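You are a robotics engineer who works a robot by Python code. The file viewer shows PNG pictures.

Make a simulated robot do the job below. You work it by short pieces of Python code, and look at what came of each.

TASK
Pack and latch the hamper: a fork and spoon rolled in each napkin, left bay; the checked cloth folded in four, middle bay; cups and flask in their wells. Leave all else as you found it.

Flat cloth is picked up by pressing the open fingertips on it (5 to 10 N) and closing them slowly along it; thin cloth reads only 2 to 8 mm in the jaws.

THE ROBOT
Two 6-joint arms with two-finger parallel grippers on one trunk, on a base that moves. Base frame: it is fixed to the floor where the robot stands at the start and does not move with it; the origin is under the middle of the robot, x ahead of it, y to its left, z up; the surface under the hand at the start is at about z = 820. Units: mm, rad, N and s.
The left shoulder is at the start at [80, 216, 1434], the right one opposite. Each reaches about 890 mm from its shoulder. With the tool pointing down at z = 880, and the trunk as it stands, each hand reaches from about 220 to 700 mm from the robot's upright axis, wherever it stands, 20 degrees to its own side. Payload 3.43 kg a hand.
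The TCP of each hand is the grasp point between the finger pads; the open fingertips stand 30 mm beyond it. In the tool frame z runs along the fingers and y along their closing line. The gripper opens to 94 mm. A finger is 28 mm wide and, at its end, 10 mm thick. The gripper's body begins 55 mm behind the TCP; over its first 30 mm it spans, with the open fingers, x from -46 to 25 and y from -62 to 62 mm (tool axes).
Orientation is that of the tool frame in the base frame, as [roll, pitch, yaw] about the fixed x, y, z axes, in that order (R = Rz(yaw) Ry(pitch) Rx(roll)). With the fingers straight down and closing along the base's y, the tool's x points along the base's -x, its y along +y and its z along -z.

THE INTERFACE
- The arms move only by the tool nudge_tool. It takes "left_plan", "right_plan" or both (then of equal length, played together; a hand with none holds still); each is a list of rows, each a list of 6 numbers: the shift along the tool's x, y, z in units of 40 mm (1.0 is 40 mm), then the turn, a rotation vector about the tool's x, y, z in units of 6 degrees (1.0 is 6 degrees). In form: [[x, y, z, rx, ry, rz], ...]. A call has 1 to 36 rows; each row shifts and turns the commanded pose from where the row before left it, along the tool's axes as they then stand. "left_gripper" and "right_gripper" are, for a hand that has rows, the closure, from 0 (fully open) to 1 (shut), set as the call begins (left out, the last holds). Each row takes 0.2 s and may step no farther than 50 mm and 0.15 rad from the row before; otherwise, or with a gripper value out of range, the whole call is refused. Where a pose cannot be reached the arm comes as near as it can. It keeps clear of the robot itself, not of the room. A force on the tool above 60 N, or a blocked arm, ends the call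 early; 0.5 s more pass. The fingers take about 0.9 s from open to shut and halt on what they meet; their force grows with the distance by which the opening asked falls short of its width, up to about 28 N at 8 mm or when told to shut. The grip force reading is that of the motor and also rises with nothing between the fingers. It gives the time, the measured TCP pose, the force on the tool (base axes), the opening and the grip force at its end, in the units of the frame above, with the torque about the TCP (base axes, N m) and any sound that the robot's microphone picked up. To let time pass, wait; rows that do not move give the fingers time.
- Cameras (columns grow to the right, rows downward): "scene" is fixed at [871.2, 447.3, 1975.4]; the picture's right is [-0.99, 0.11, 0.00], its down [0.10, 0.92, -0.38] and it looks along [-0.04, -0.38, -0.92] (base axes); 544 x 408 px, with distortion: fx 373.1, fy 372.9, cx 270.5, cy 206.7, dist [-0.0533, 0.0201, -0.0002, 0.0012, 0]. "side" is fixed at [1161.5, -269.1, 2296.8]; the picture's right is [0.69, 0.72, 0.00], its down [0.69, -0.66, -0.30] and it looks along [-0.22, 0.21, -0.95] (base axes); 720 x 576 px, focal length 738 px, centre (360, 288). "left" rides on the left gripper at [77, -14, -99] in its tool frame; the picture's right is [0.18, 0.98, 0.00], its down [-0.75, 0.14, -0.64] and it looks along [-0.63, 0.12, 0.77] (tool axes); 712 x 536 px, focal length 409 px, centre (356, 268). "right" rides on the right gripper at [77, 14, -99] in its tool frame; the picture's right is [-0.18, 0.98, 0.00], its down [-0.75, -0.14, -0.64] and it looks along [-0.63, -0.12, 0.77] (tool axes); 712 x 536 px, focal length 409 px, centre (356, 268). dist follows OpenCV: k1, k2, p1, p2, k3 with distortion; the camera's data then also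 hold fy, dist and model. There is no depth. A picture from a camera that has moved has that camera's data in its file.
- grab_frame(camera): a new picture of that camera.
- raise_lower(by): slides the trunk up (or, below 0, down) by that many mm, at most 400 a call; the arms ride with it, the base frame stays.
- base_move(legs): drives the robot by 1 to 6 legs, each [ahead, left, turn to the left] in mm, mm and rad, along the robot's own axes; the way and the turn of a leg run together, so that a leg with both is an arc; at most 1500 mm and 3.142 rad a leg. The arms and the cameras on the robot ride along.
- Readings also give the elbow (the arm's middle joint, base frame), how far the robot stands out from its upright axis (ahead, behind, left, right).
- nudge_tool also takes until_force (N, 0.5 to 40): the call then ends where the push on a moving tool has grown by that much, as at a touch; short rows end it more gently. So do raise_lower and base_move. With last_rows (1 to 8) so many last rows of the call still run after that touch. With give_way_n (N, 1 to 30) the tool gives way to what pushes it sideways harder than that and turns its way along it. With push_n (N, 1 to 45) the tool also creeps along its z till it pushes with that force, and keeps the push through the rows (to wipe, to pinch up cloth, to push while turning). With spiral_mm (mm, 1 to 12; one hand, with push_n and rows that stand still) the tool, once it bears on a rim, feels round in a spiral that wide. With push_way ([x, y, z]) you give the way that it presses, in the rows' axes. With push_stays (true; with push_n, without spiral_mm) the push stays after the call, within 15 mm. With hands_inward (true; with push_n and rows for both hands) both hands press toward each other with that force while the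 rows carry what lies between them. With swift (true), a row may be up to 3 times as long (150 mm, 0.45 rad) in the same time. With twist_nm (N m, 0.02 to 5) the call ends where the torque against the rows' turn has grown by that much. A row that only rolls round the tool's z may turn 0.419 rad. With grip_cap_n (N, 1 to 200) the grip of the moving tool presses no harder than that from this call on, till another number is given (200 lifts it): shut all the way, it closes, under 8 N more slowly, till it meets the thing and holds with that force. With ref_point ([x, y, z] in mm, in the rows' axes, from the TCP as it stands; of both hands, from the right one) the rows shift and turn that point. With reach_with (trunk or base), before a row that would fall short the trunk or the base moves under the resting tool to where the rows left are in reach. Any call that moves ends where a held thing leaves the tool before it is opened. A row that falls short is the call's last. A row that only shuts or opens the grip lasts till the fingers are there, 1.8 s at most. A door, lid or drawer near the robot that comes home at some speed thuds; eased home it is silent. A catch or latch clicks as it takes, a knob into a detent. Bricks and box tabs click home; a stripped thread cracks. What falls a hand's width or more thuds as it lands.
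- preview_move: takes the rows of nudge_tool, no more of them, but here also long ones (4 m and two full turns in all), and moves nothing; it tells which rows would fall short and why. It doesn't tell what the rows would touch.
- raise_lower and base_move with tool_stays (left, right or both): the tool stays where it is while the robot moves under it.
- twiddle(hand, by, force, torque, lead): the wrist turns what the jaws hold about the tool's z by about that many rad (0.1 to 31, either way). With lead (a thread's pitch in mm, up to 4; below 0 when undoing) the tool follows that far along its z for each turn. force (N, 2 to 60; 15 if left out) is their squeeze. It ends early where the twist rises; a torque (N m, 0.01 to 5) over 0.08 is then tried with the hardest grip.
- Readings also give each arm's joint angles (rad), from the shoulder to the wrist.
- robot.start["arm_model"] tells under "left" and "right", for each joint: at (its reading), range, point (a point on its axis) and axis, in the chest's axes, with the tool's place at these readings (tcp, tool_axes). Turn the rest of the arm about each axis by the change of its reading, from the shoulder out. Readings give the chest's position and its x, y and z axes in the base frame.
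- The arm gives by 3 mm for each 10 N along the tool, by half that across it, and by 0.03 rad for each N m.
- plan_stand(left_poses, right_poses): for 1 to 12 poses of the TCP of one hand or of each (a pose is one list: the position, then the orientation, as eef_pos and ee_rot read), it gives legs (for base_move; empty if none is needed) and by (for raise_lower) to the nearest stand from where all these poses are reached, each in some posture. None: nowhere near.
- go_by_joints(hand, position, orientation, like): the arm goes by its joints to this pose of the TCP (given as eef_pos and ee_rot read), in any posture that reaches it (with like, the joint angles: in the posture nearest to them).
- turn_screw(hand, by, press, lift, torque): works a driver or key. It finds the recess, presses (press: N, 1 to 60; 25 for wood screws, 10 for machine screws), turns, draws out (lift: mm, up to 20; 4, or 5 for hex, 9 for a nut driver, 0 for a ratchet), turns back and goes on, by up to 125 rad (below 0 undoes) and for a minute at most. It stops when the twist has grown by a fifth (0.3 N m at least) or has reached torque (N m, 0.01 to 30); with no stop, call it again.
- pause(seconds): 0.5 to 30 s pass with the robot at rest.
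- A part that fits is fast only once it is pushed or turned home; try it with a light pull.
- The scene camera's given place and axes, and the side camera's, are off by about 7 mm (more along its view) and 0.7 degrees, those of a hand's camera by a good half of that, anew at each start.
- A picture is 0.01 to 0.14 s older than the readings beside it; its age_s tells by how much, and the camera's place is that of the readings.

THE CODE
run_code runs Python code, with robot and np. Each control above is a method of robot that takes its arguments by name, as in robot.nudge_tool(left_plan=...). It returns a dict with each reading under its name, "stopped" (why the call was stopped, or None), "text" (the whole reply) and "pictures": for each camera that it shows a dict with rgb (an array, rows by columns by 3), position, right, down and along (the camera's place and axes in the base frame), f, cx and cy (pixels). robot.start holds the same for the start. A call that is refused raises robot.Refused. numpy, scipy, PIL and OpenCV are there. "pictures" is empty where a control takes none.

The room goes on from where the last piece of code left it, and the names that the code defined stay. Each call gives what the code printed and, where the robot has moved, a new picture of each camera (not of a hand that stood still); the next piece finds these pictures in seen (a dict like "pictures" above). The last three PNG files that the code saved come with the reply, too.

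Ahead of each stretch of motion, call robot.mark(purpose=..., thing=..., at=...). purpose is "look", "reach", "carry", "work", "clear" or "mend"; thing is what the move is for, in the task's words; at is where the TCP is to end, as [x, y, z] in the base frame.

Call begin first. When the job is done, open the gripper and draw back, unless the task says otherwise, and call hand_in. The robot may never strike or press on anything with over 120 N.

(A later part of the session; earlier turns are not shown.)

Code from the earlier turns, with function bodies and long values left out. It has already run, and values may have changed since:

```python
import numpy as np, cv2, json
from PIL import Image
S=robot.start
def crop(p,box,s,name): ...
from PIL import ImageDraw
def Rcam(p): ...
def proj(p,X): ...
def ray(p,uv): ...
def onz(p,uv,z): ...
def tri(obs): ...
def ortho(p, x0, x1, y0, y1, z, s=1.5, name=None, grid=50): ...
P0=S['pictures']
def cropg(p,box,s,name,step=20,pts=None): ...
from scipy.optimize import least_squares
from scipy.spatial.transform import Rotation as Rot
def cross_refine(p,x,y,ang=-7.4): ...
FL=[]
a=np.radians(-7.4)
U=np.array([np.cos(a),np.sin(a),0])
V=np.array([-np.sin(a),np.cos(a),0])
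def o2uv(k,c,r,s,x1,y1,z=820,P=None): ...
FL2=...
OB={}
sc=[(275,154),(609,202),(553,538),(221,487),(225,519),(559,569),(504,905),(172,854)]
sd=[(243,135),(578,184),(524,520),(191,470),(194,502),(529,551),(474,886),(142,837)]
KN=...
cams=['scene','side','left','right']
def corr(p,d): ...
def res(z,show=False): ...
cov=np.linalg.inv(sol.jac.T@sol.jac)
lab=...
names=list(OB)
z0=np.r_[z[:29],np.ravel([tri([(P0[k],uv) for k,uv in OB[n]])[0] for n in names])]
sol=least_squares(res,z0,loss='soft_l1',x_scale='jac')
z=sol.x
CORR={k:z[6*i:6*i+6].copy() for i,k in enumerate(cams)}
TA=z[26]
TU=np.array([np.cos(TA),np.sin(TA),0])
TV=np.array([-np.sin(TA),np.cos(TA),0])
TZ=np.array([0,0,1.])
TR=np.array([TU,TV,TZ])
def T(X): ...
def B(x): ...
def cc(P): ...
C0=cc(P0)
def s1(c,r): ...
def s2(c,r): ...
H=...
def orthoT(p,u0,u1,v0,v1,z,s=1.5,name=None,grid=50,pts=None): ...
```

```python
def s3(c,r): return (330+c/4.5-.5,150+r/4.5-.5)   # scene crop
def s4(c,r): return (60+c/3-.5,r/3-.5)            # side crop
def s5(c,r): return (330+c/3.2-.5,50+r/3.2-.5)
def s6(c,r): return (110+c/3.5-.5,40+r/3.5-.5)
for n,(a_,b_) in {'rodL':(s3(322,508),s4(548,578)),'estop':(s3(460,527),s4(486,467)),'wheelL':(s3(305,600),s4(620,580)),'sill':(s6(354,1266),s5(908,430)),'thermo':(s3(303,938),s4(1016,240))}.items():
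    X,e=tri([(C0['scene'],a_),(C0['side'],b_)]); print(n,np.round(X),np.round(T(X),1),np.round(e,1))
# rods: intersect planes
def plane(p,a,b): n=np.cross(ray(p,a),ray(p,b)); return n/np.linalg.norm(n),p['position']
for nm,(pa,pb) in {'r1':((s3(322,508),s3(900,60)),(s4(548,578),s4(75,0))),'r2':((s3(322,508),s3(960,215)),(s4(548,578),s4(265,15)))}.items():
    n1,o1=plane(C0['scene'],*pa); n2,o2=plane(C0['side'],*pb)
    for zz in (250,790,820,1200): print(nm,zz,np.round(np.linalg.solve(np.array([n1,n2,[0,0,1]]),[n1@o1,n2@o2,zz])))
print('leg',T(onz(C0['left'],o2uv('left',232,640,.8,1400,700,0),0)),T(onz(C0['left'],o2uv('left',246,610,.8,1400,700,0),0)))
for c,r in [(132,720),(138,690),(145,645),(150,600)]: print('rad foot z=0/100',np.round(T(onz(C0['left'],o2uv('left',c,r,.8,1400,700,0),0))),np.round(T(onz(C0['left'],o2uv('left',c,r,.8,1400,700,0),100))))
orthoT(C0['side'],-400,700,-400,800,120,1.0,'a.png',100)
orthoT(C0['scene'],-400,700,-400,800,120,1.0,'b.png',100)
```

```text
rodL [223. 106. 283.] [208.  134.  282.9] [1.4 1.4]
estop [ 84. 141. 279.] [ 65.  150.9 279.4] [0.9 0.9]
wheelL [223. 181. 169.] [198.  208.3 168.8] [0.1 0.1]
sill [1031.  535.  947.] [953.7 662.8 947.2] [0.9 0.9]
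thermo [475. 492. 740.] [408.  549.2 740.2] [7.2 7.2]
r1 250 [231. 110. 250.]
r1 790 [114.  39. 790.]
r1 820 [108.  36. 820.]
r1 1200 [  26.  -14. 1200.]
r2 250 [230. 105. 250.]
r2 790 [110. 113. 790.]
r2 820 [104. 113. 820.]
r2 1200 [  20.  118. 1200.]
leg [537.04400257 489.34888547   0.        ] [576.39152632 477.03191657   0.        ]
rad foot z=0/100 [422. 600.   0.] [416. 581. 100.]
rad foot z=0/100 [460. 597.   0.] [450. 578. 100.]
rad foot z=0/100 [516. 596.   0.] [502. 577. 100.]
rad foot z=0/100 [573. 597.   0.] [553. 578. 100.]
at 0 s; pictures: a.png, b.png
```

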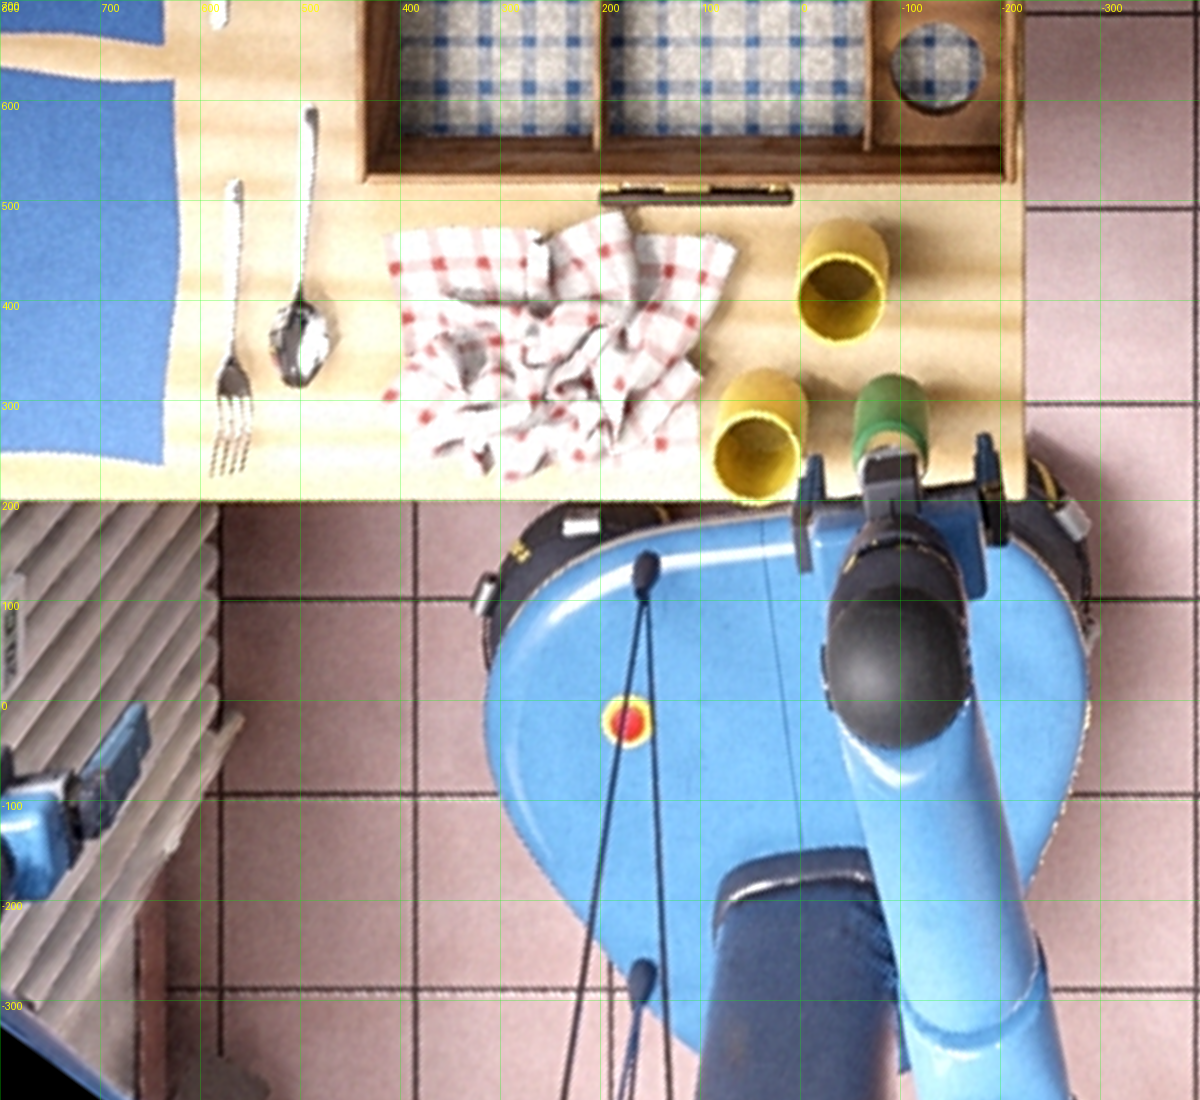

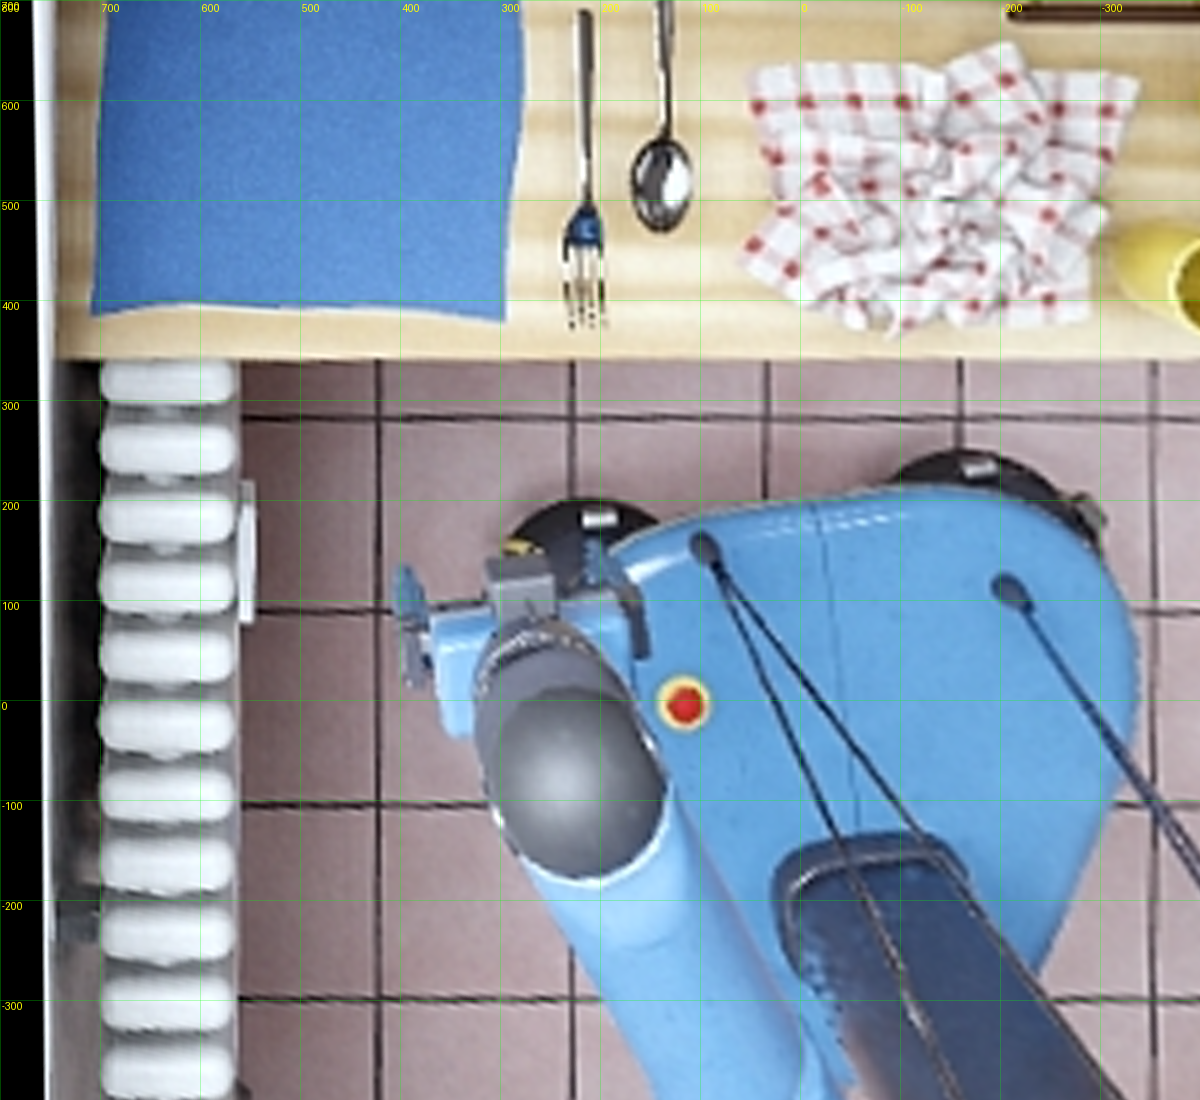

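```python
AM=S['arm_model']
def fk(h,q,chain=False):
    m=AM[h]; Rm=np.eye(3); t=np.zeros(3); pts=[]
    for i in range(7):
        p=np.array(m['point'][i]); pts.append(Rm@p+t)
        ax=np.array(m['axis'][i])
        if np.linalg.norm(ax)<.5: continue
        Ri=Rot.from_rotvec(ax/np.linalg.norm(ax)*(q[i]-m['at'][i])).as_matrix()
        t=t+Rm@(p-Ri@p); Rm=Rm@Ri
    P=Rm@np.array(m['tcp'])+t; Rt=Rm@np.array(m['tool_axes']).T
    return (P,Rt,np.array(pts)) if chain else (P,Rt)
IDX=[0,1,3,4,5,6]
def ik(h,P,Rt,q0=None):
    m=AM[h]; q=np.array(m['at'] if q0 is None else q0,float); lo=np.array(m['range'])[IDX,0];hi=np.array(m['range'])[IDX,1]
    def f(x):
        qq=np.zeros(7);qq[IDX]=x; p,r=fk(h,qq); return np.r_[p-P,200*Rot.from_matrix(r@Rt.T).as_rotvec()]
    s=least_squares(f,np.clip(q[IDX],lo+1e-4,hi-1e-4),bounds=(lo,hi),xtol=1e-6,ftol=1e-6,max_nfev=60); qq=np.zeros(7);qq[IDX]=s.x
    return qq,np.linalg.norm(s.fun)
def Rz(d): return Rot.from_euler('z',d,degrees=True).as_matrix()
def Ry(d): return Rot.from_euler('y',d,degrees=True).as_matrix()
def Rx(d): return Rot.from_euler('x',d,degrees=True).as_matrix()
DOWN=np.diag([-1.,1,-1])
def ori(yaw=0,tu=0,tv=0):
    # table frame. yaw 0: closing along v, camera toward the robot. tu: fingers point toward +u by that many deg; tv: toward +v
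    return Ry(-tu)@Rx(tv)@Rz(yaw)@DOWN
def ikT(h,st,p,Rt,q0=None):
    u,v,hd,zc=st; Rc=Rz(hd); c=np.array([u,v,zc])
    q,e=ik(h,Rc.T@(np.array(p,float)-c),Rc.T@Rt,q0); pts=fk(h,q,True)[2]@Rc.T+c
    return q,e,pts
tests=[('left',(560,600,850),ori(90)),('left',(850,600,850),ori(90)),('left',(680,600,1000),ori(90)),('left',(580,600,860),ori(90,30)),('left',(680,600,870),ori(90,-30)),
('right',(560,432,850),ori(90)),('right',(850,432,850),ori(90)),('right',(680,432,1000),ori(90)),('right',(580,432,860),ori(90,30)),('right',(680,432,870),ori(90,-30)),
('left',(630,343,850),ori(0)),('right',(630,343,850),ori(0)),('right',(960,290,850),ori(0)),('right',(945,350,850),ori(0)),('right',(900,516,850),ori(90)),('right',(915,150,860),ori(0)),('right',(915,150,1030),ori(0)),('left',(915,150,860),ori(0))]
for st in [(270,200,25,1334),(250,190,30,1354),(240,190,20,1334)]:
    print(st)
    for h,p,r in tests:
        q,e,pts=ikT(h,st,p,r); print('  ',h,p,round(e),np.round(q[IDX],2),np.round(pts[3]))
```

```text
(270, 200, 25, 1334)
   left (560, 600, 850) 0 [ 0.07  0.02  1.93 -0.   -1.95  1.07] [290. 450. 973.]
   left (850, 600, 850) 0 [-0.16  0.99  0.35  0.   -1.33  1.29] [ 562.  518. 1165.]
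   left (680, 600, 1000) 55 [-0.06  0.34  1.89 -0.   -2.01  1.19] [ 397.  487. 1005.]
   left (580, 600, 860) 0 [ 0.21 -0.18  2.08  0.31 -1.47  0.96] [228. 412. 971.]
   left (680, 600, 870) 29 [-0.12  0.73  0.75 -0.18 -2.01  1.23] [ 508.  512. 1090.]
   right (560, 432, 850) 0 [-0.82  0.18  1.73  0.   -1.91 -0.31] [465. 135. 984.]
   right (850, 432, 850) 0 [-0.32  0.67  0.96  0.   -1.63 -0.81] [ 618.  213. 1073.]
   right (680, 432, 1000) 54 [-0.57  0.35  1.87  0.   -2.01 -0.56] [ 518.  174. 1007.]
   right (580, 432, 860) 0 [-1.02  0.12  1.75 -0.53 -1.77 -0.25] [442. 120. 979.]
   right (680, 432, 870) 11 [-0.41  0.5   1.21  0.44 -2.01 -0.59] [ 570.  192. 1034.]
   left (630, 343, 850) 0 [-0.66  0.11  1.81  0.   -1.93  0.22] [327. 412. 978.]
   right (630, 343, 850) 0 [-0.56  0.05  1.9   0.   -1.94  1.  ] [462.  83. 974.]
   right (960, 290, 850) 0 [-0.01  0.71  0.88  0.   -1.59  0.45] [ 673.  153. 1085.]
   right (945, 350, 850) 0 [-0.11  0.79  0.74  0.   -1.53  0.55] [ 675.  186. 1105.]
   right (900, 516, 850) 29 [-0.36  1.06  0.22  0.   -1.18 -0.77] [ 667.  277. 1190.]
   right (915, 150, 860) 0 [ 0.21  0.41  1.43 -0.   -1.84  0.23] [ 607.   79. 1017.]
   right (915, 150, 1030) 61 [ 0.21  0.46  1.78  0.   -2.01  0.23] [ 623.   82. 1027.]
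   left (915, 150, 860) 63 [-0.83  1.09  0.22  0.   -1.1   0.4 ] [ 563.  298. 1198.]
(250, 190, 30, 1354)
   left (560, 600, 850) 0 [-0.04  0.12  1.75 -0.   -1.86  1.09] [282. 454. 999.]
   left (850, 600, 850) 33 [-0.24  1.03  0.22  0.   -1.14  1.29] [ 528.  508. 1200.]
   left (680, 600, 1000) 31 [-0.15  0.48  1.64 -0.   -2.01  1.2 ] [ 399.  490. 1051.]
   left (580, 600, 860) 0 [ 0.08 -0.08  1.92  0.29 -1.4   0.98] [217. 421. 990.]
   left (680, 600, 870) 0 [-0.21  0.84  0.56 -0.16 -1.9   1.25] [ 491.  506. 1139.]
   right (560, 432, 850) 0 [-0.72  0.16  1.69  0.   -1.85 -0.33] [ 458.  134. 1003.]
   right (850, 432, 850) 0 [-0.22  0.68  0.87  0.   -1.56 -0.83] [ 617.  218. 1097.]
   right (680, 432, 1000) 44 [-0.47  0.35  1.83  0.   -2.01 -0.58] [ 513.  176. 1026.]
   right (580, 432, 860) 0 [-0.92  0.11  1.71 -0.52 -1.72 -0.23] [437. 117. 998.]
   right (680, 432, 870) 0 [-0.31  0.5   1.16  0.42 -2.   -0.63] [ 567.  196. 1055.]
   left (630, 343, 850) 0 [-0.7   0.2   1.64  0.   -1.84  0.17] [ 319.  398. 1007.]
   right (630, 343, 850) 0 [-0.45  0.03  1.85  0.   -1.88  0.98] [454.  83. 993.]
   right (960, 290, 850) 0 [ 0.09  0.75  0.76  0.   -1.5   0.43] [ 675.  158. 1113.]
   right (945, 350, 850) 0 [-0.01  0.84  0.59  0.   -1.42  0.53] [ 679.  193. 1139.]
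   right (900, 516, 850) 36 [-0.26  1.03  0.22  0.   -1.13 -0.79] [ 660.  276. 1200.]
   right (915, 150, 860) 0 [ 0.31  0.42  1.35 -0.   -1.77  0.22] [ 604.   82. 1038.]
   right (915, 150, 1030) 49 [ 0.31  0.48  1.72 -0.   -2.01  0.22] [ 621.   86. 1049.]
   left (915, 150, 860) 92 [-0.89  1.06  0.22  0.   -1.    0.36] [ 524.  298. 1211.]
(240, 190, 20, 1334)
   left (560, 600, 850) 0 [ 0.17  0.05  1.89 -0.   -1.94  1.06] [291. 448. 974.]
   left (850, 600, 850) 7 [-0.06  1.05  0.22  0.   -1.25  1.28] [ 560.  514. 1187.]
   left (680, 600, 1000) 52 [ 0.04  0.39  1.83 -0.   -2.01  1.18] [ 399.  485. 1012.]
   left (580, 600, 860) 0 [ 0.3  -0.14  2.04  0.31 -1.47  0.96] [229. 411. 970.]
   left (680, 600, 870) 19 [-0.03  0.75  0.74 -0.18 -2.01  1.22] [ 501.  506. 1094.]
   right (560, 432, 850) 0 [-0.83  0.28  1.59  0.   -1.87 -0.39] [441. 141. 997.]
   right (850, 432, 850) 0 [-0.39  0.97  0.37  0.   -1.35 -0.84] [ 626.  230. 1161.]
   right (680, 432, 1000) 40 [-0.61  0.51  1.65  0.   -2.01 -0.61] [ 508.  186. 1036.]
   right (580, 432, 860) 0 [-1.01  0.21  1.64 -0.52 -1.71 -0.32] [412. 123. 987.]
   right (680, 432, 870) 0 [-0.47  0.67  0.93  0.4  -1.95 -0.67] [ 564.  200. 1074.]
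   left (630, 343, 850) 0 [-0.54  0.14  1.79  0.   -1.92  0.2 ] [325. 403. 980.]
   right (630, 343, 850) 0 [-0.59  0.16  1.75  0.   -1.91  0.94] [446.  92. 983.]
   right (960, 290, 850) 7 [-0.1   1.05  0.22  0.   -1.25  0.45] [ 689.  159. 1187.]
   right (945, 350, 850) 17 [-0.19  1.06  0.22  0.   -1.22  0.54] [ 674.  187. 1188.]
   right (900, 516, 850) 63 [-0.43  1.07  0.22  0.   -1.09 -0.8 ] [ 628.  250. 1193.]
   right (915, 150, 860) 0 [ 0.1   0.56  1.18  0.   -1.74  0.25] [ 606.   70. 1047.]
   right (915, 150, 1030) 41 [ 0.1   0.65  1.5   0.   -2.01  0.25] [ 630.   77. 1068.]
   left (915, 150, 860) 67 [-0.73  1.09  0.22  0.   -1.09  0.38] [ 555.  294. 1198.]
at 0 s; pictures: none, as the robot has not moved
```

```python
from scipy.interpolate import PchipInterpolator
class St: pass
st=St(); st.r=S; st.pics=dict(C0); st.log=[]
def upd(r):
    st.r=r
    if r.get('pictures'): st.pics.update(cc(r['pictures']))
    return r
def poseR(h):
    return T(st.r[h+'_eef_pos']), TR@Rot.from_euler('xyz',st.r[h+'_ee_rot']).as_matrix()
def par(p,R):
    e=Rot.from_matrix(R@DOWN).as_euler('YXZ',degrees=True); return np.r_[p,e[2],-e[0],e[1]]
def pose(h): return par(*poseR(h))
def P6(x): x=list(x)+[0]*(6-len(x)); return np.array(x,float)
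def stance():
    x,y,hd=st.r['robot x, y, heading']; c=T(st.r['chest position']); return (c[0],c[1],np.degrees(hd-TA),c[2])
def path(L=None,R=None,v=45,w=0.14,ease=True,start=None,nmin=1):
    W={h:np.array([(start or {}).get(h,pose(h))]+[P6(x) for x in wp]) for h,wp in(('left',L),('right',R)) if wp is not None}
    for h in W:
        while W[h][1,3]-W[h][0,3]>200: W[h][0,3]+=360
        while W[h][1,3]-W[h][0,3]<-200: W[h][0,3]-=360
    def seg(A):
        Rm=Rot.from_matrix([ori(*a[3:]) for a in A]); return np.maximum(np.linalg.norm(np.diff(A[:,:3],axis=0),axis=1)/v,(Rm[:-1].inv()*Rm[1:]).magnitude()/w)+1e-6
    sync=len({len(a) for a in W.values()})==1
    D={}
    for h,A in W.items():
        c=np.max([seg(a) for a in W.values()],0) if sync else seg(A); t=np.r_[0,np.cumsum(c)]; t/=t[-1]
        D[h]=PchipInterpolator(t,A,axis=0)(np.linspace(0,1,301))
    c=np.r_[0,np.cumsum(np.max([seg(a) for a in D.values()],0))]
    n=max(nmin,int(np.ceil(c[-1]+(1.2 if ease and c[-1]>1 else 0))))
    wt=np.ones(n)
    if ease and n>=3: wt[0]=.5; wt[-1]=.4
    s=np.interp(np.cumsum(wt)/wt.sum()*c[-1],c,np.arange(301))
    return {h:np.array([W[h][0]]+[[np.interp(x,np.arange(301),A[:,j]) for j in range(6)] for x in s]) for h,A in D.items()}
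def rows(A):
    out=[]
    for a,b in zip(A[:-1],A[1:]):
        Ra,Rb=ori(*a[3:]),ori(*b[3:]); out.append([float(x) for x in np.r_[Ra.T@(b[:3]-a[:3])/40,Rot.from_matrix(Ra.T@Rb).as_rotvec()/np.radians(6)]])
    return out
def boxpts(x0,x1,y0,y1,z0,z1,d=8):
    g=[np.linspace(a,b,max(2,int((b-a)/d)+1)) for a,b in((x0,x1),(y0,y1),(z0,z1))]; return np.array(np.meshgrid(*g)).reshape(3,-1).T
def handpts(h,w):
    cy=-14 if h=='left' else 14
    F=[boxpts(-11,11,w/2,w/2+10,10,30,5),boxpts(-14,14,w/2,w/2+17,-55,10)]; F+=[f*[1,-1,1] for f in F]
    return {'finger':np.vstack(F),'body':np.vstack([boxpts(-25,25,-62,62,-125,-55),boxpts(-48,-25,-22,22,-120,-55)]),'cam':boxpts(60,100,cy-18,cy+18,-125,-85),'wrist':np.vstack([boxpts(-36,36,-36,36,-245,-125,12),boxpts(-50,50,-15,15,-230,-130,12),boxpts(-15,15,-50,50,-230,-130,12)])}
ENV={'sill':(-500,956,661,900,905,949),'wall':(-500,1500,695,900,0,949),'wall2':(950,1500,690,900,0,2000),'table':(517,1114,-190,674,790,820.5),
'hamL':(760,1072,227,236,820,921),'hamR':(760,1072,-182,-173,820,921),'hamN':(760,769,-182,236,820,921),'hamF':(1063,1072,-182,236,820,921),'lid':(1072,1135,-182,236,921,1235),
'divL':(760,1072,87,93,820,870),'divR':(760,1072,-89,-83,820,870),'cupA':(650,711,-101,-39,820,897),'cupB':(547,608,-46,15,820,897),'flask':(558,610,-131,-79,820,924),'radiator':(-500,600,548,680,100,810)}
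from scipy.spatial import cKDTree
def clear(Pth,w=None,skip=(),thr=25):
    out={}
    def wp(h,a):
        Rm=ori(*a[3:]); return {k:p@Rm.T+a[:3] for k,p in handpts(h,(w or {}).get(h,st.r[h+'_width'])).items()}
    n=len(next(iter(Pth.values())))
    for i in range(n):
        G={h:wp(h,Pth[h][i] if h in Pth else pose(h)) for h in('left','right')}
        for h in Pth:
            for k,p in G[h].items():
                for e,b in ENV.items():
                    if e in skip: continue
                    lo=np.array(b[0::2]);hi=np.array(b[1::2]); q=np.maximum(lo-p,p-hi); d=(np.linalg.norm(np.maximum(q,0),axis=1)+np.minimum(q.max(1),0)).min()
                    if d<thr and d<out.get((h,k,e),(99,))[0]: out[(h,k,e)]=(round(float(d)),i)
        d=cKDTree(np.vstack(list(G['left'].values()))).query(np.vstack(list(G['right'].values())))[0].min()
        if d<40 and d<out.get('hands',(99,))[0]: out['hands']=(round(float(d)),i)
    return out
def prev(Pth,**k):
    r=robot.preview_move(**{h+'_plan':rows(A) for h,A in Pth.items()}); print('rows',len(next(iter(Pth.values())))-1,'|',r['text'][:900]); print('clear',clear(Pth,**k))
def show(r=None):
    r=r or st.r
    for h in('left','right'): print(h,np.round(pose(h),1),'w',r[h+'_width'],'g',r[h+'_grip_force'],'F',np.round(T(r[h+'_wrist_force']),1),'q',np.round(np.array(r[h+'_joint angles'])[IDX],2))
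    print('stance',np.round(stance(),1),'stopped',r['stopped'],[l for l in r['text'].split('\n') if any(s in l.lower() for s in('sound','heard','short','click','thud'))])
def gw(wd): return float(np.clip(1-wd/94,0,1))
def run(Pth,lw=None,rw=None,hold=0,pre=0,quiet=False,**k):
    a={h+'_plan':[[0.]*6]*pre+rows(A)+[[0.]*6]*hold for h,A in Pth.items()}
    if lw is not None: a['left_gripper']=gw(lw)
    if rw is not None: a['right_gripper']=gw(rw)
    r=upd(robot.nudge_tool(**a,**k))
    if not quiet or r['stopped']: show()
    return r
def mark(pu,th,p): robot.mark(purpose=pu,thing=th,at=[float(x) for x in B(p[:3])])
def before(p,new,old):
    p=P6(p); d=old[2]-new[2]; q=Rz(d)@np.r_[p[0]-new[0],p[1]-new[1],0]; return par(np.r_[old[0]+q[0],old[1]+q[1],p[2]],Rz(d)@ori(*p[3:]))
ST1=(345,195,22)
l0=before((490,572,940,90),ST1,stance()); r0=before((685,295,930,0),ST1,stance())
print(pose('left'),pose('right'),l0,r0)
rm=(pose('right')+r0)/2; rm[2]=978
Pth=path([l0],[rm,r0]); prev(Pth,thr=40)
```

```text
[ 4.29878164e+02  4.14561231e+02  9.80200000e+02  7.39251783e+00
 -3.00296751e-03  2.31452338e-02] [ 5.97235647e+02 -1.08392584e+02  9.80200000e+02  7.34583936e+00
  2.98411026e-03 -2.31476726e-02] [236.57706241 327.72924823 940.          75.25458643  -0.
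   0.        ] [354.65169735  10.21959391 930.         -14.74541357  -0.
   0.        ]
rows 10 | every row is in reach
clear {('right', 'finger', 'flask'): (26, 2)}
at 0 s; pictures: scene, side
```

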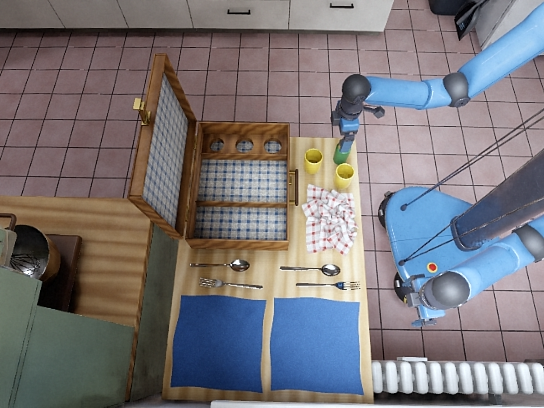

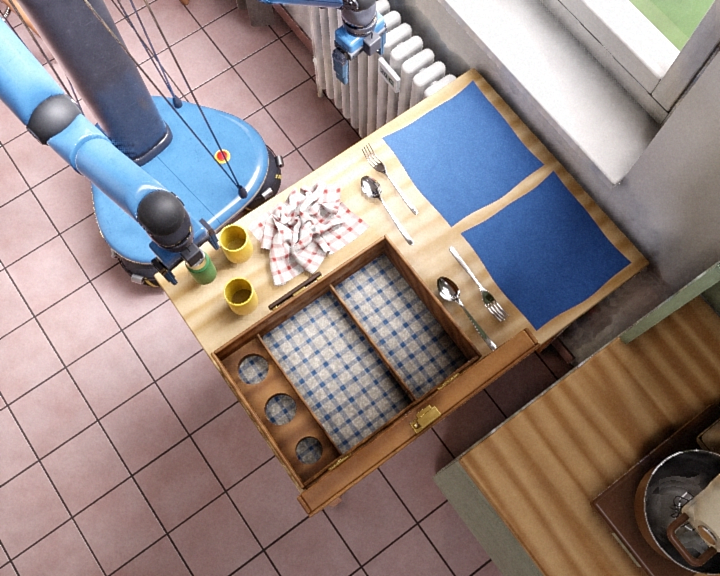

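```python
def leg(new):
    o=stance(); th=np.radians(new[2]-o[2]); d=(Rz(-o[2])@np.array([new[0]-o[0],new[1]-o[1],0]))[:2]
    M=np.eye(2) if abs(th)<1e-4 else np.array([[np.sin(th),-(1-np.cos(th))],[1-np.cos(th),np.sin(th)]])/th
    a=np.linalg.solve(M,d); return [float(a[0]),float(a[1]),float(th)]
mark('reach','near spoon',(685,295,930))
run(Pth,lw=42,rw=36)
print(leg(ST1))
r=upd(robot.base_move(legs=[leg(ST1)])); show(); print(r['text'])
```

```text
left [2.360e+02 3.283e+02 9.400e+02 7.540e+01 1.000e-01 1.000e-01] w 41.8 g 0.2 F [-1.4 -0.2  0.4] q [ 0.39 -0.39  2.27  0.   -1.87  0.8 ]
right [ 3.544e+02  1.020e+01  9.297e+02 -1.440e+01 -2.000e-01 -2.000e-01] w 35.6 g 0.1 F [-0.8 -0.4  0.5] q [-0.58 -0.06  1.96  0.   -1.9   0.96]
stance [5.0000e-01 2.0000e-01 7.3000e+00 1.4337e+03] stopped None []
[383.6107455280839, 101.80157474530212, 0.25735601631509325]
left [4.869e+02 5.716e+02 9.406e+02 8.990e+01 2.000e-01 1.000e-01] w 41.8 g 0.1 F [-0.8 -0.   1.2] q [ 0.39 -0.39  2.27  0.   -1.88  0.8 ]
right [ 6.817e+02  2.934e+02  9.304e+02 -2.000e-01 -0.000e+00 -0.000e+00] w 35.6 g 0.1 F [-0.6  0.4  0.8] q [-0.58 -0.06  1.96  0.   -1.89  0.97]
stance [ 340.6  194.4   22.2 1433.7] stopped None []
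t: 6.2
left_eef_pos: [556.2, 504.4, 940.6]
left_ee_rot: [-3.138, 0.002, -1.702]
left_wrist_force: [-0.8, 0.1, 1.2]
left_torque: [0.06, 0.0, 0.02]
left_width: 41.8
left_grip_force: 0.1
left_joint angles: [0.386, -0.387, 0.0, 2.267, 0.0, -1.876, 0.799]
left_elbow: [305.0, 317.0, 1084.0]
right_eef_pos: [713.7, 203.5, 930.4]
right_ee_rot: [-3.141, 0.0, 3.009]
right_wrist_force: [-0.5, 0.5, 0.8]
right_torque: [0.01, 0.07, -0.02]
right_width: 35.6
right_grip_force: 0.1
right_joint angles: [-0.583, -0.063, 0.0, 1.957, 0.002, -1.894, 0.969]
right_elbow: [505.0, -29.0, 1070.0]
trunk travel left (down, up): [-765.0, 75.0]
robot x, y, heading: [366.4, 148.9, 0.258]
stands out: [400.0, 390.0, 360.0, 370.0]
chest position: [362.7, 149.1, 1433.7]
chest axes: [[0.9678, 0.2517, 0.001], [-0.2517, 0.9678, 0.0001], [-0.001, -0.0004, 1.0]]
at 6 s; pictures: scene, right, left, side
```

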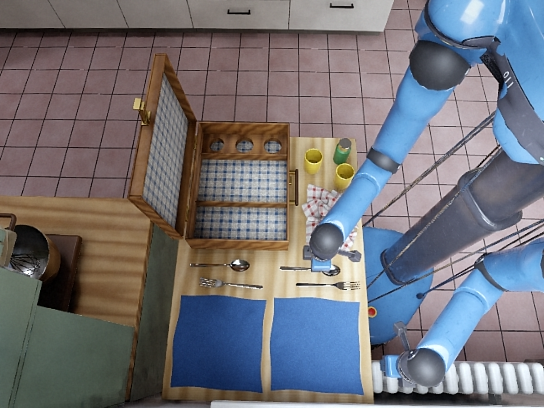

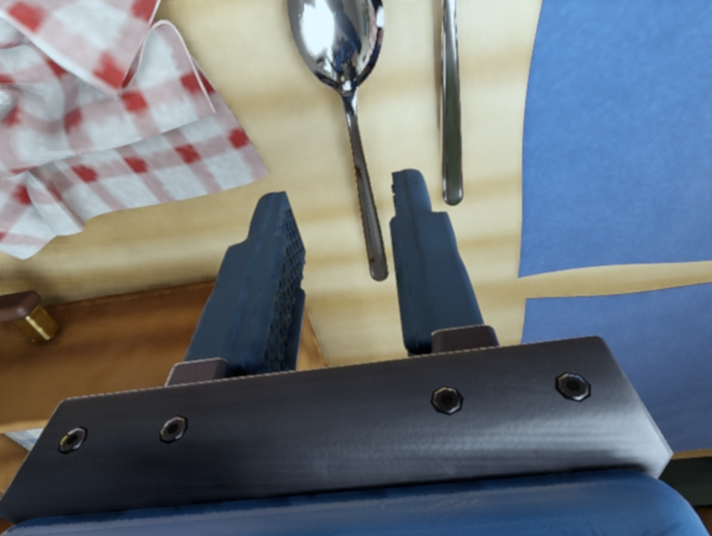

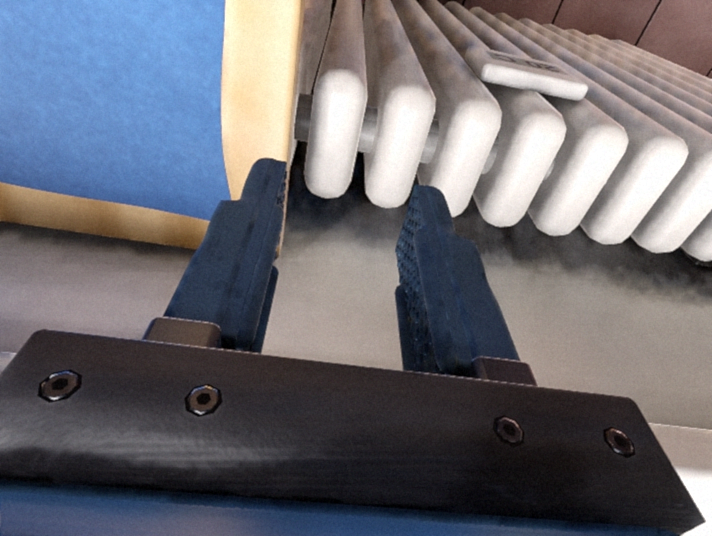

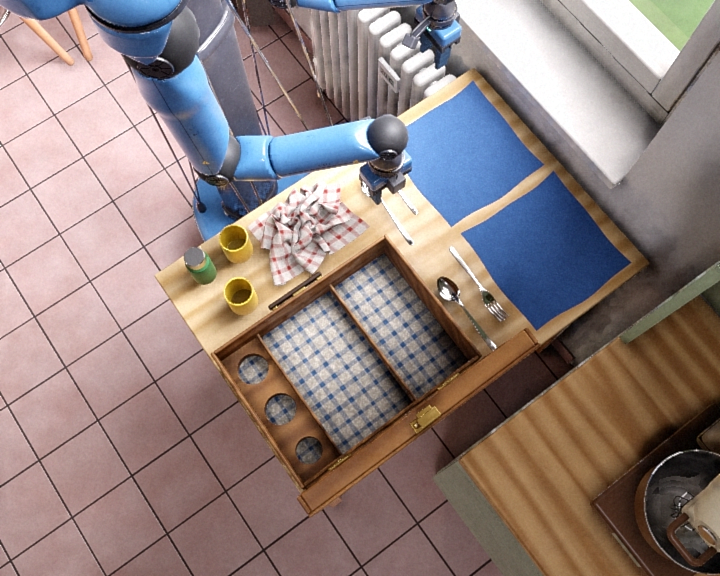

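```python
np.set_printoptions(suppress=True,linewidth=160)
orthoT(st.pics['right'],590,860,200,450,821.5,4,'a.png',10)
cropg(st.pics['right'],(0,0,560,300),2.2,'b.png')
orthoT(C0['side'],520,800,260,400,825,4,'c.png',10)
PA=dict(st.pics)
```

```text
at 6 s; pictures: a.png, b.png, c.png
```

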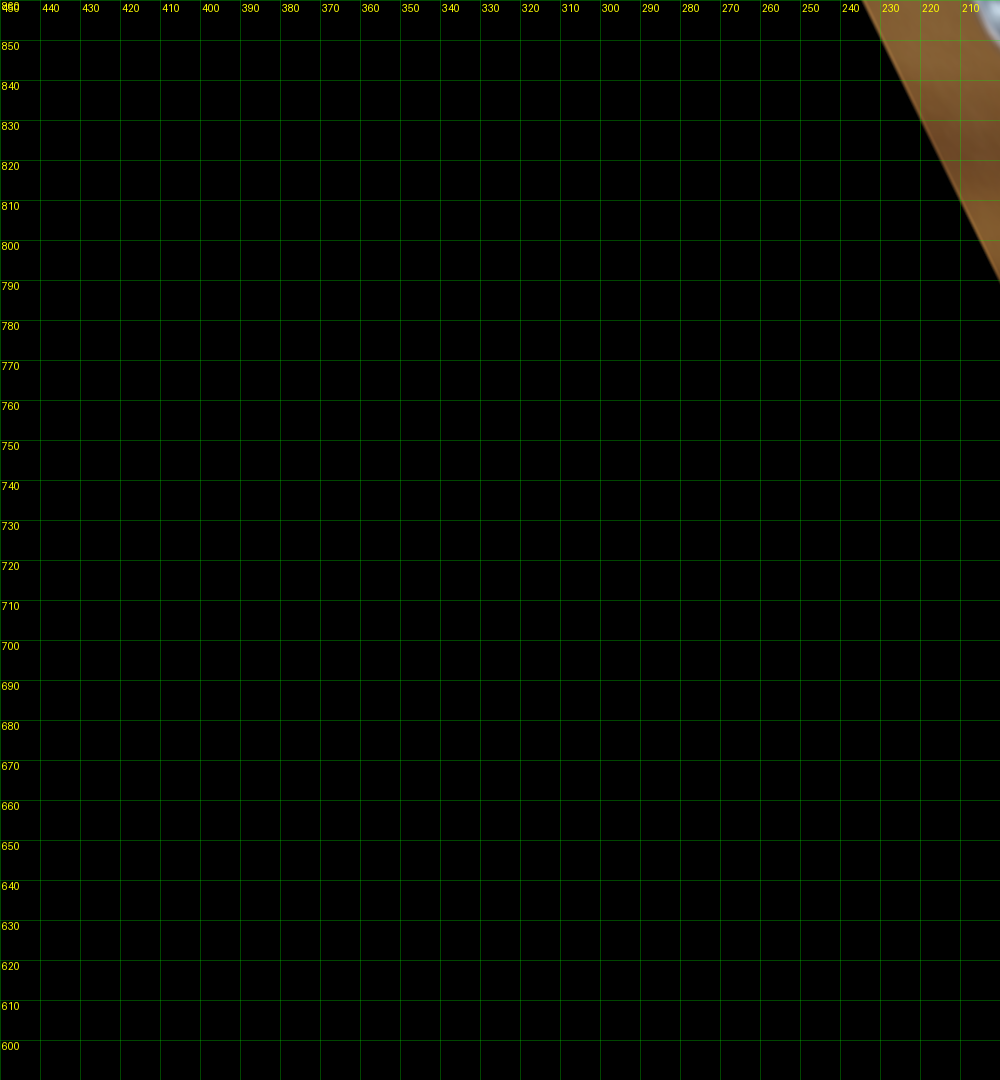

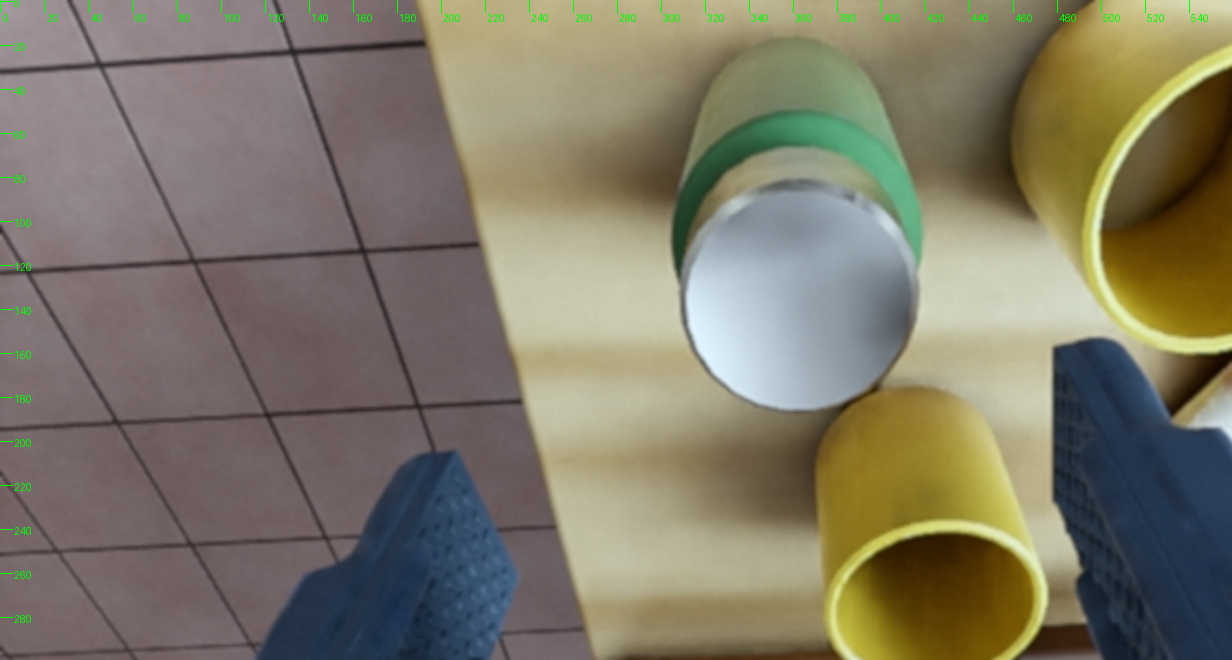

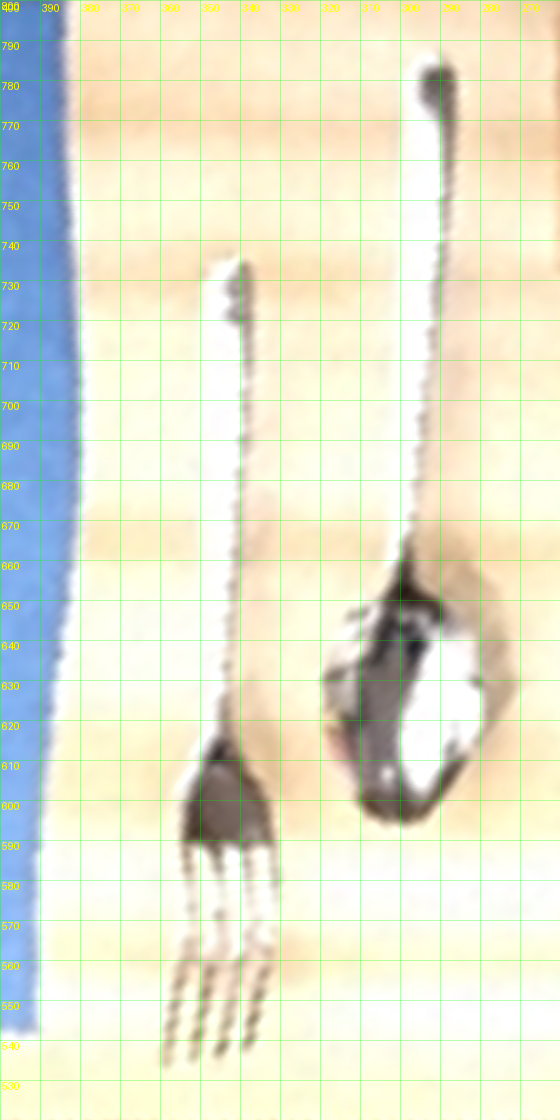

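```python
def look(*ks):
    for k in ks or('scene','side','left','right'):
        r=robot.grab_frame(camera=k); st.pics.update(cc(r['pictures']))
    return dict(st.pics)
PA=look()
orthoT(st.pics['right'],590,860,200,450,821.5,4,'a.png',10)
cropg(st.pics['right'],(0,0,560,300),2.2,'b.png')
orthoT(C0['scene'],520,800,260,400,825,4,'c.png',10)
```

```text
at 6 s; pictures: a.png, b.png, c.png
```

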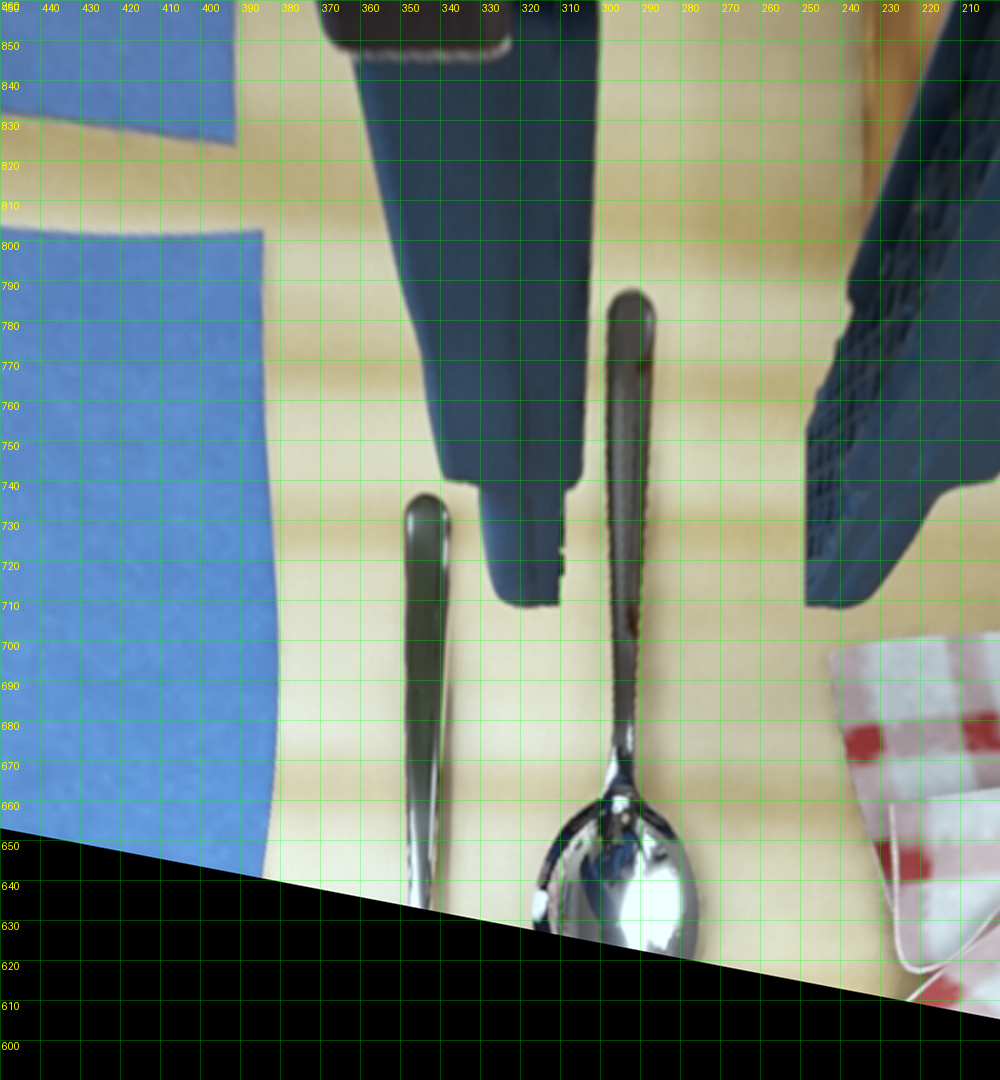

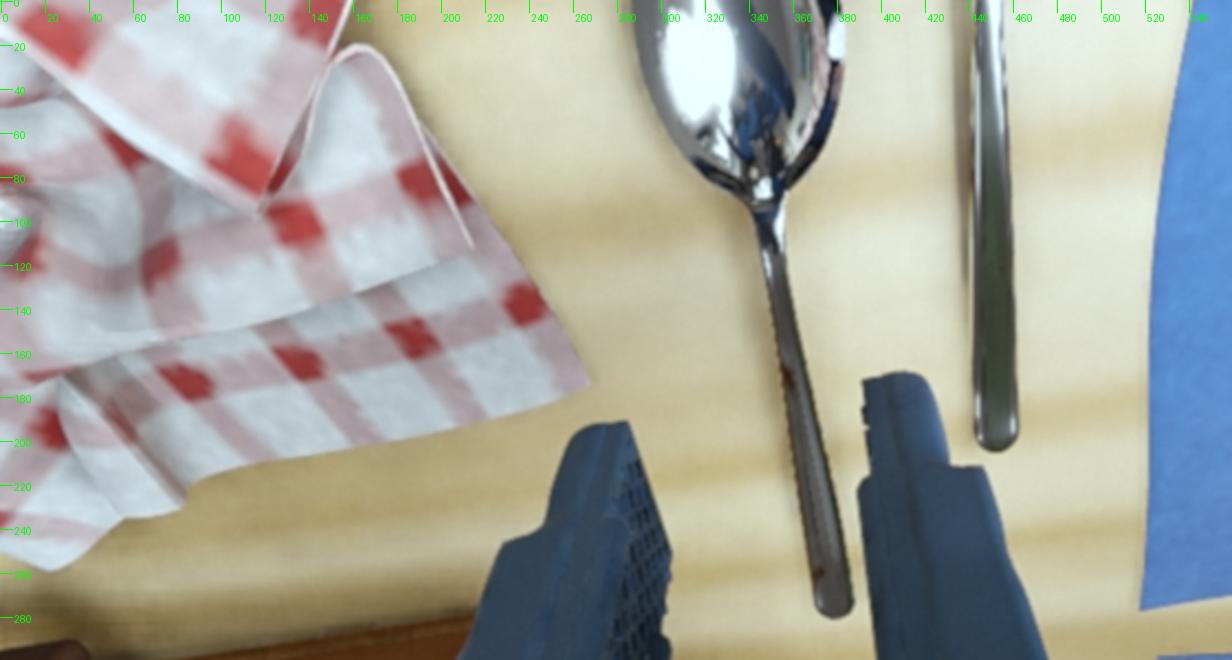

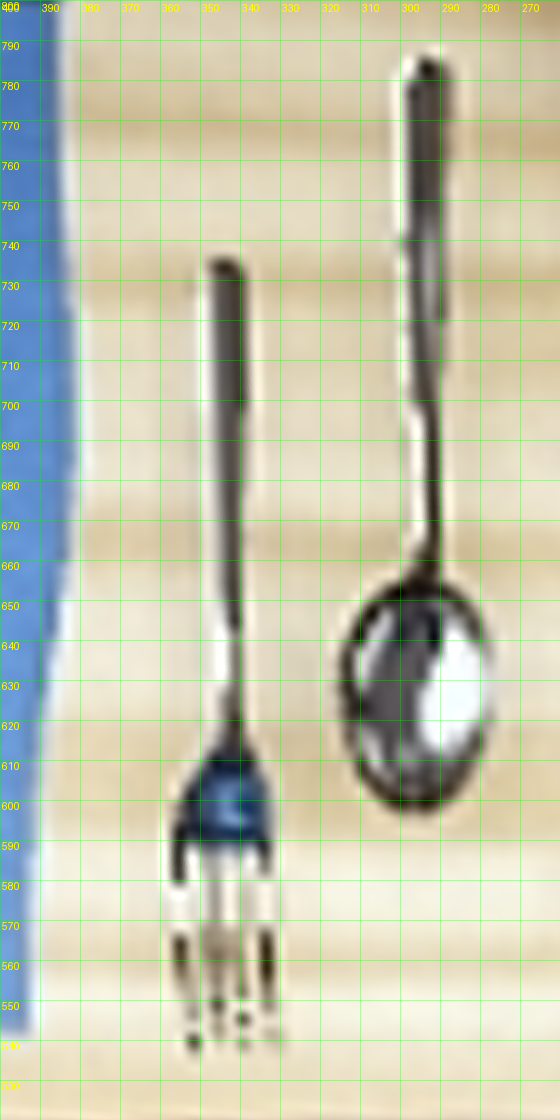

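```python
g=(690,295.2,854,-1.6)
mark('reach','near spoon',g)
Pth=path(R=[g],v=35); print(clear(Pth,thr=15))
run(Pth)
def grip(lw=None,rw=None,n=1,**k):
    a={}
    if lw is not None: a.update(left_plan=[[0.]*6]*n,left_gripper=gw(lw))
    if rw is not None: a.update(right_plan=[[0.]*6]*n,right_gripper=gw(rw))
    r=upd(robot.nudge_tool(**a,**k)); show(); return r
grip(rw=0)
```

```text
{('right', 'finger', 'table'): (4, 4)}
left [487.9 572.3 940.3  89.9   0.1   0.1] w 41.8 g 0.0 F [-0.8 -0.7  0.4] q [ 0.39 -0.39  2.27  0.   -1.88  0.8 ]
right [690.9 296.  853.8  -1.7  -0.2  -0.1] w 35.6 g 0.1 F [-0.7 -0.7  1.7] q [-0.56 -0.06  1.72  0.   -1.66  0.98]
stance [ 342.   195.3   22.2 1433.7] stopped None []
left [488.1 572.4 940.3  89.9   0.1   0.1] w 41.8 g 0.1 F [-0.8 -0.7  0.5] q [ 0.39 -0.39  2.27  0.   -1.88  0.8 ]
right [691.  296.1 853.6  -1.7  -0.2  -0.1] w 6.5 g 27.8 F [-1.1 -0.8  1.6] q [-0.56 -0.06  1.72  0.   -1.66  0.98]
stance [ 342.2  195.5   22.2 1433.7] stopped None []
at 8 s; pictures: scene, right, side
```

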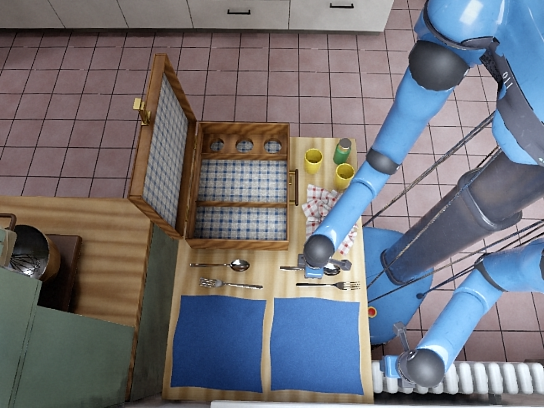

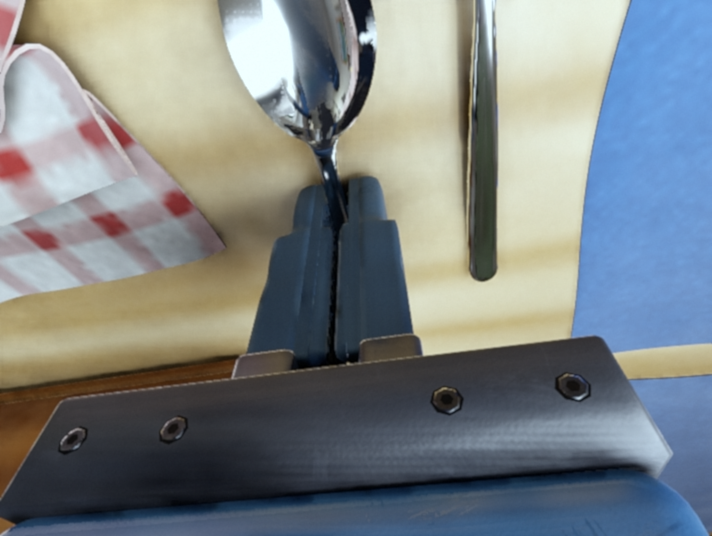

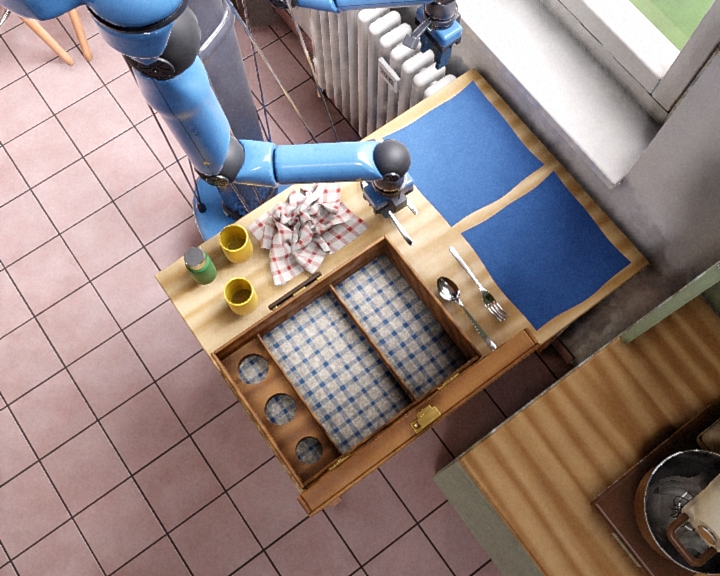

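```python
p=pose('right')
g=(645,516,855.5,90)
mark('carry','spoon onto near napkin',g)
Pth=path(R=[(p[0],p[1]+4,885,0),(668,410,902,48),(646,510,882,88),g]); prev(Pth,thr=20)
run(Pth)
```

```text
rows 14 | every row is in reach
clear {('right', 'finger', 'table'): (3, 0), 'hands': (35, 13)}
left [488.  572.3 940.3  89.9   0.1   0.1] w 41.8 g 0.1 F [-1.  -1.   0.5] q [ 0.39 -0.39  2.27  0.   -1.88  0.8 ]
right [644.3 516.1 856.   90.1  -0.1  -0. ] w 6.5 g 28.1 F [ 0.1  0.  -0.7] q [-0.9   0.48  0.99  0.   -1.47 -0.3 ]
stance [ 342.1  195.4   22.2 1433.7] stopped None []
at 12 s; pictures: scene, right, side
```

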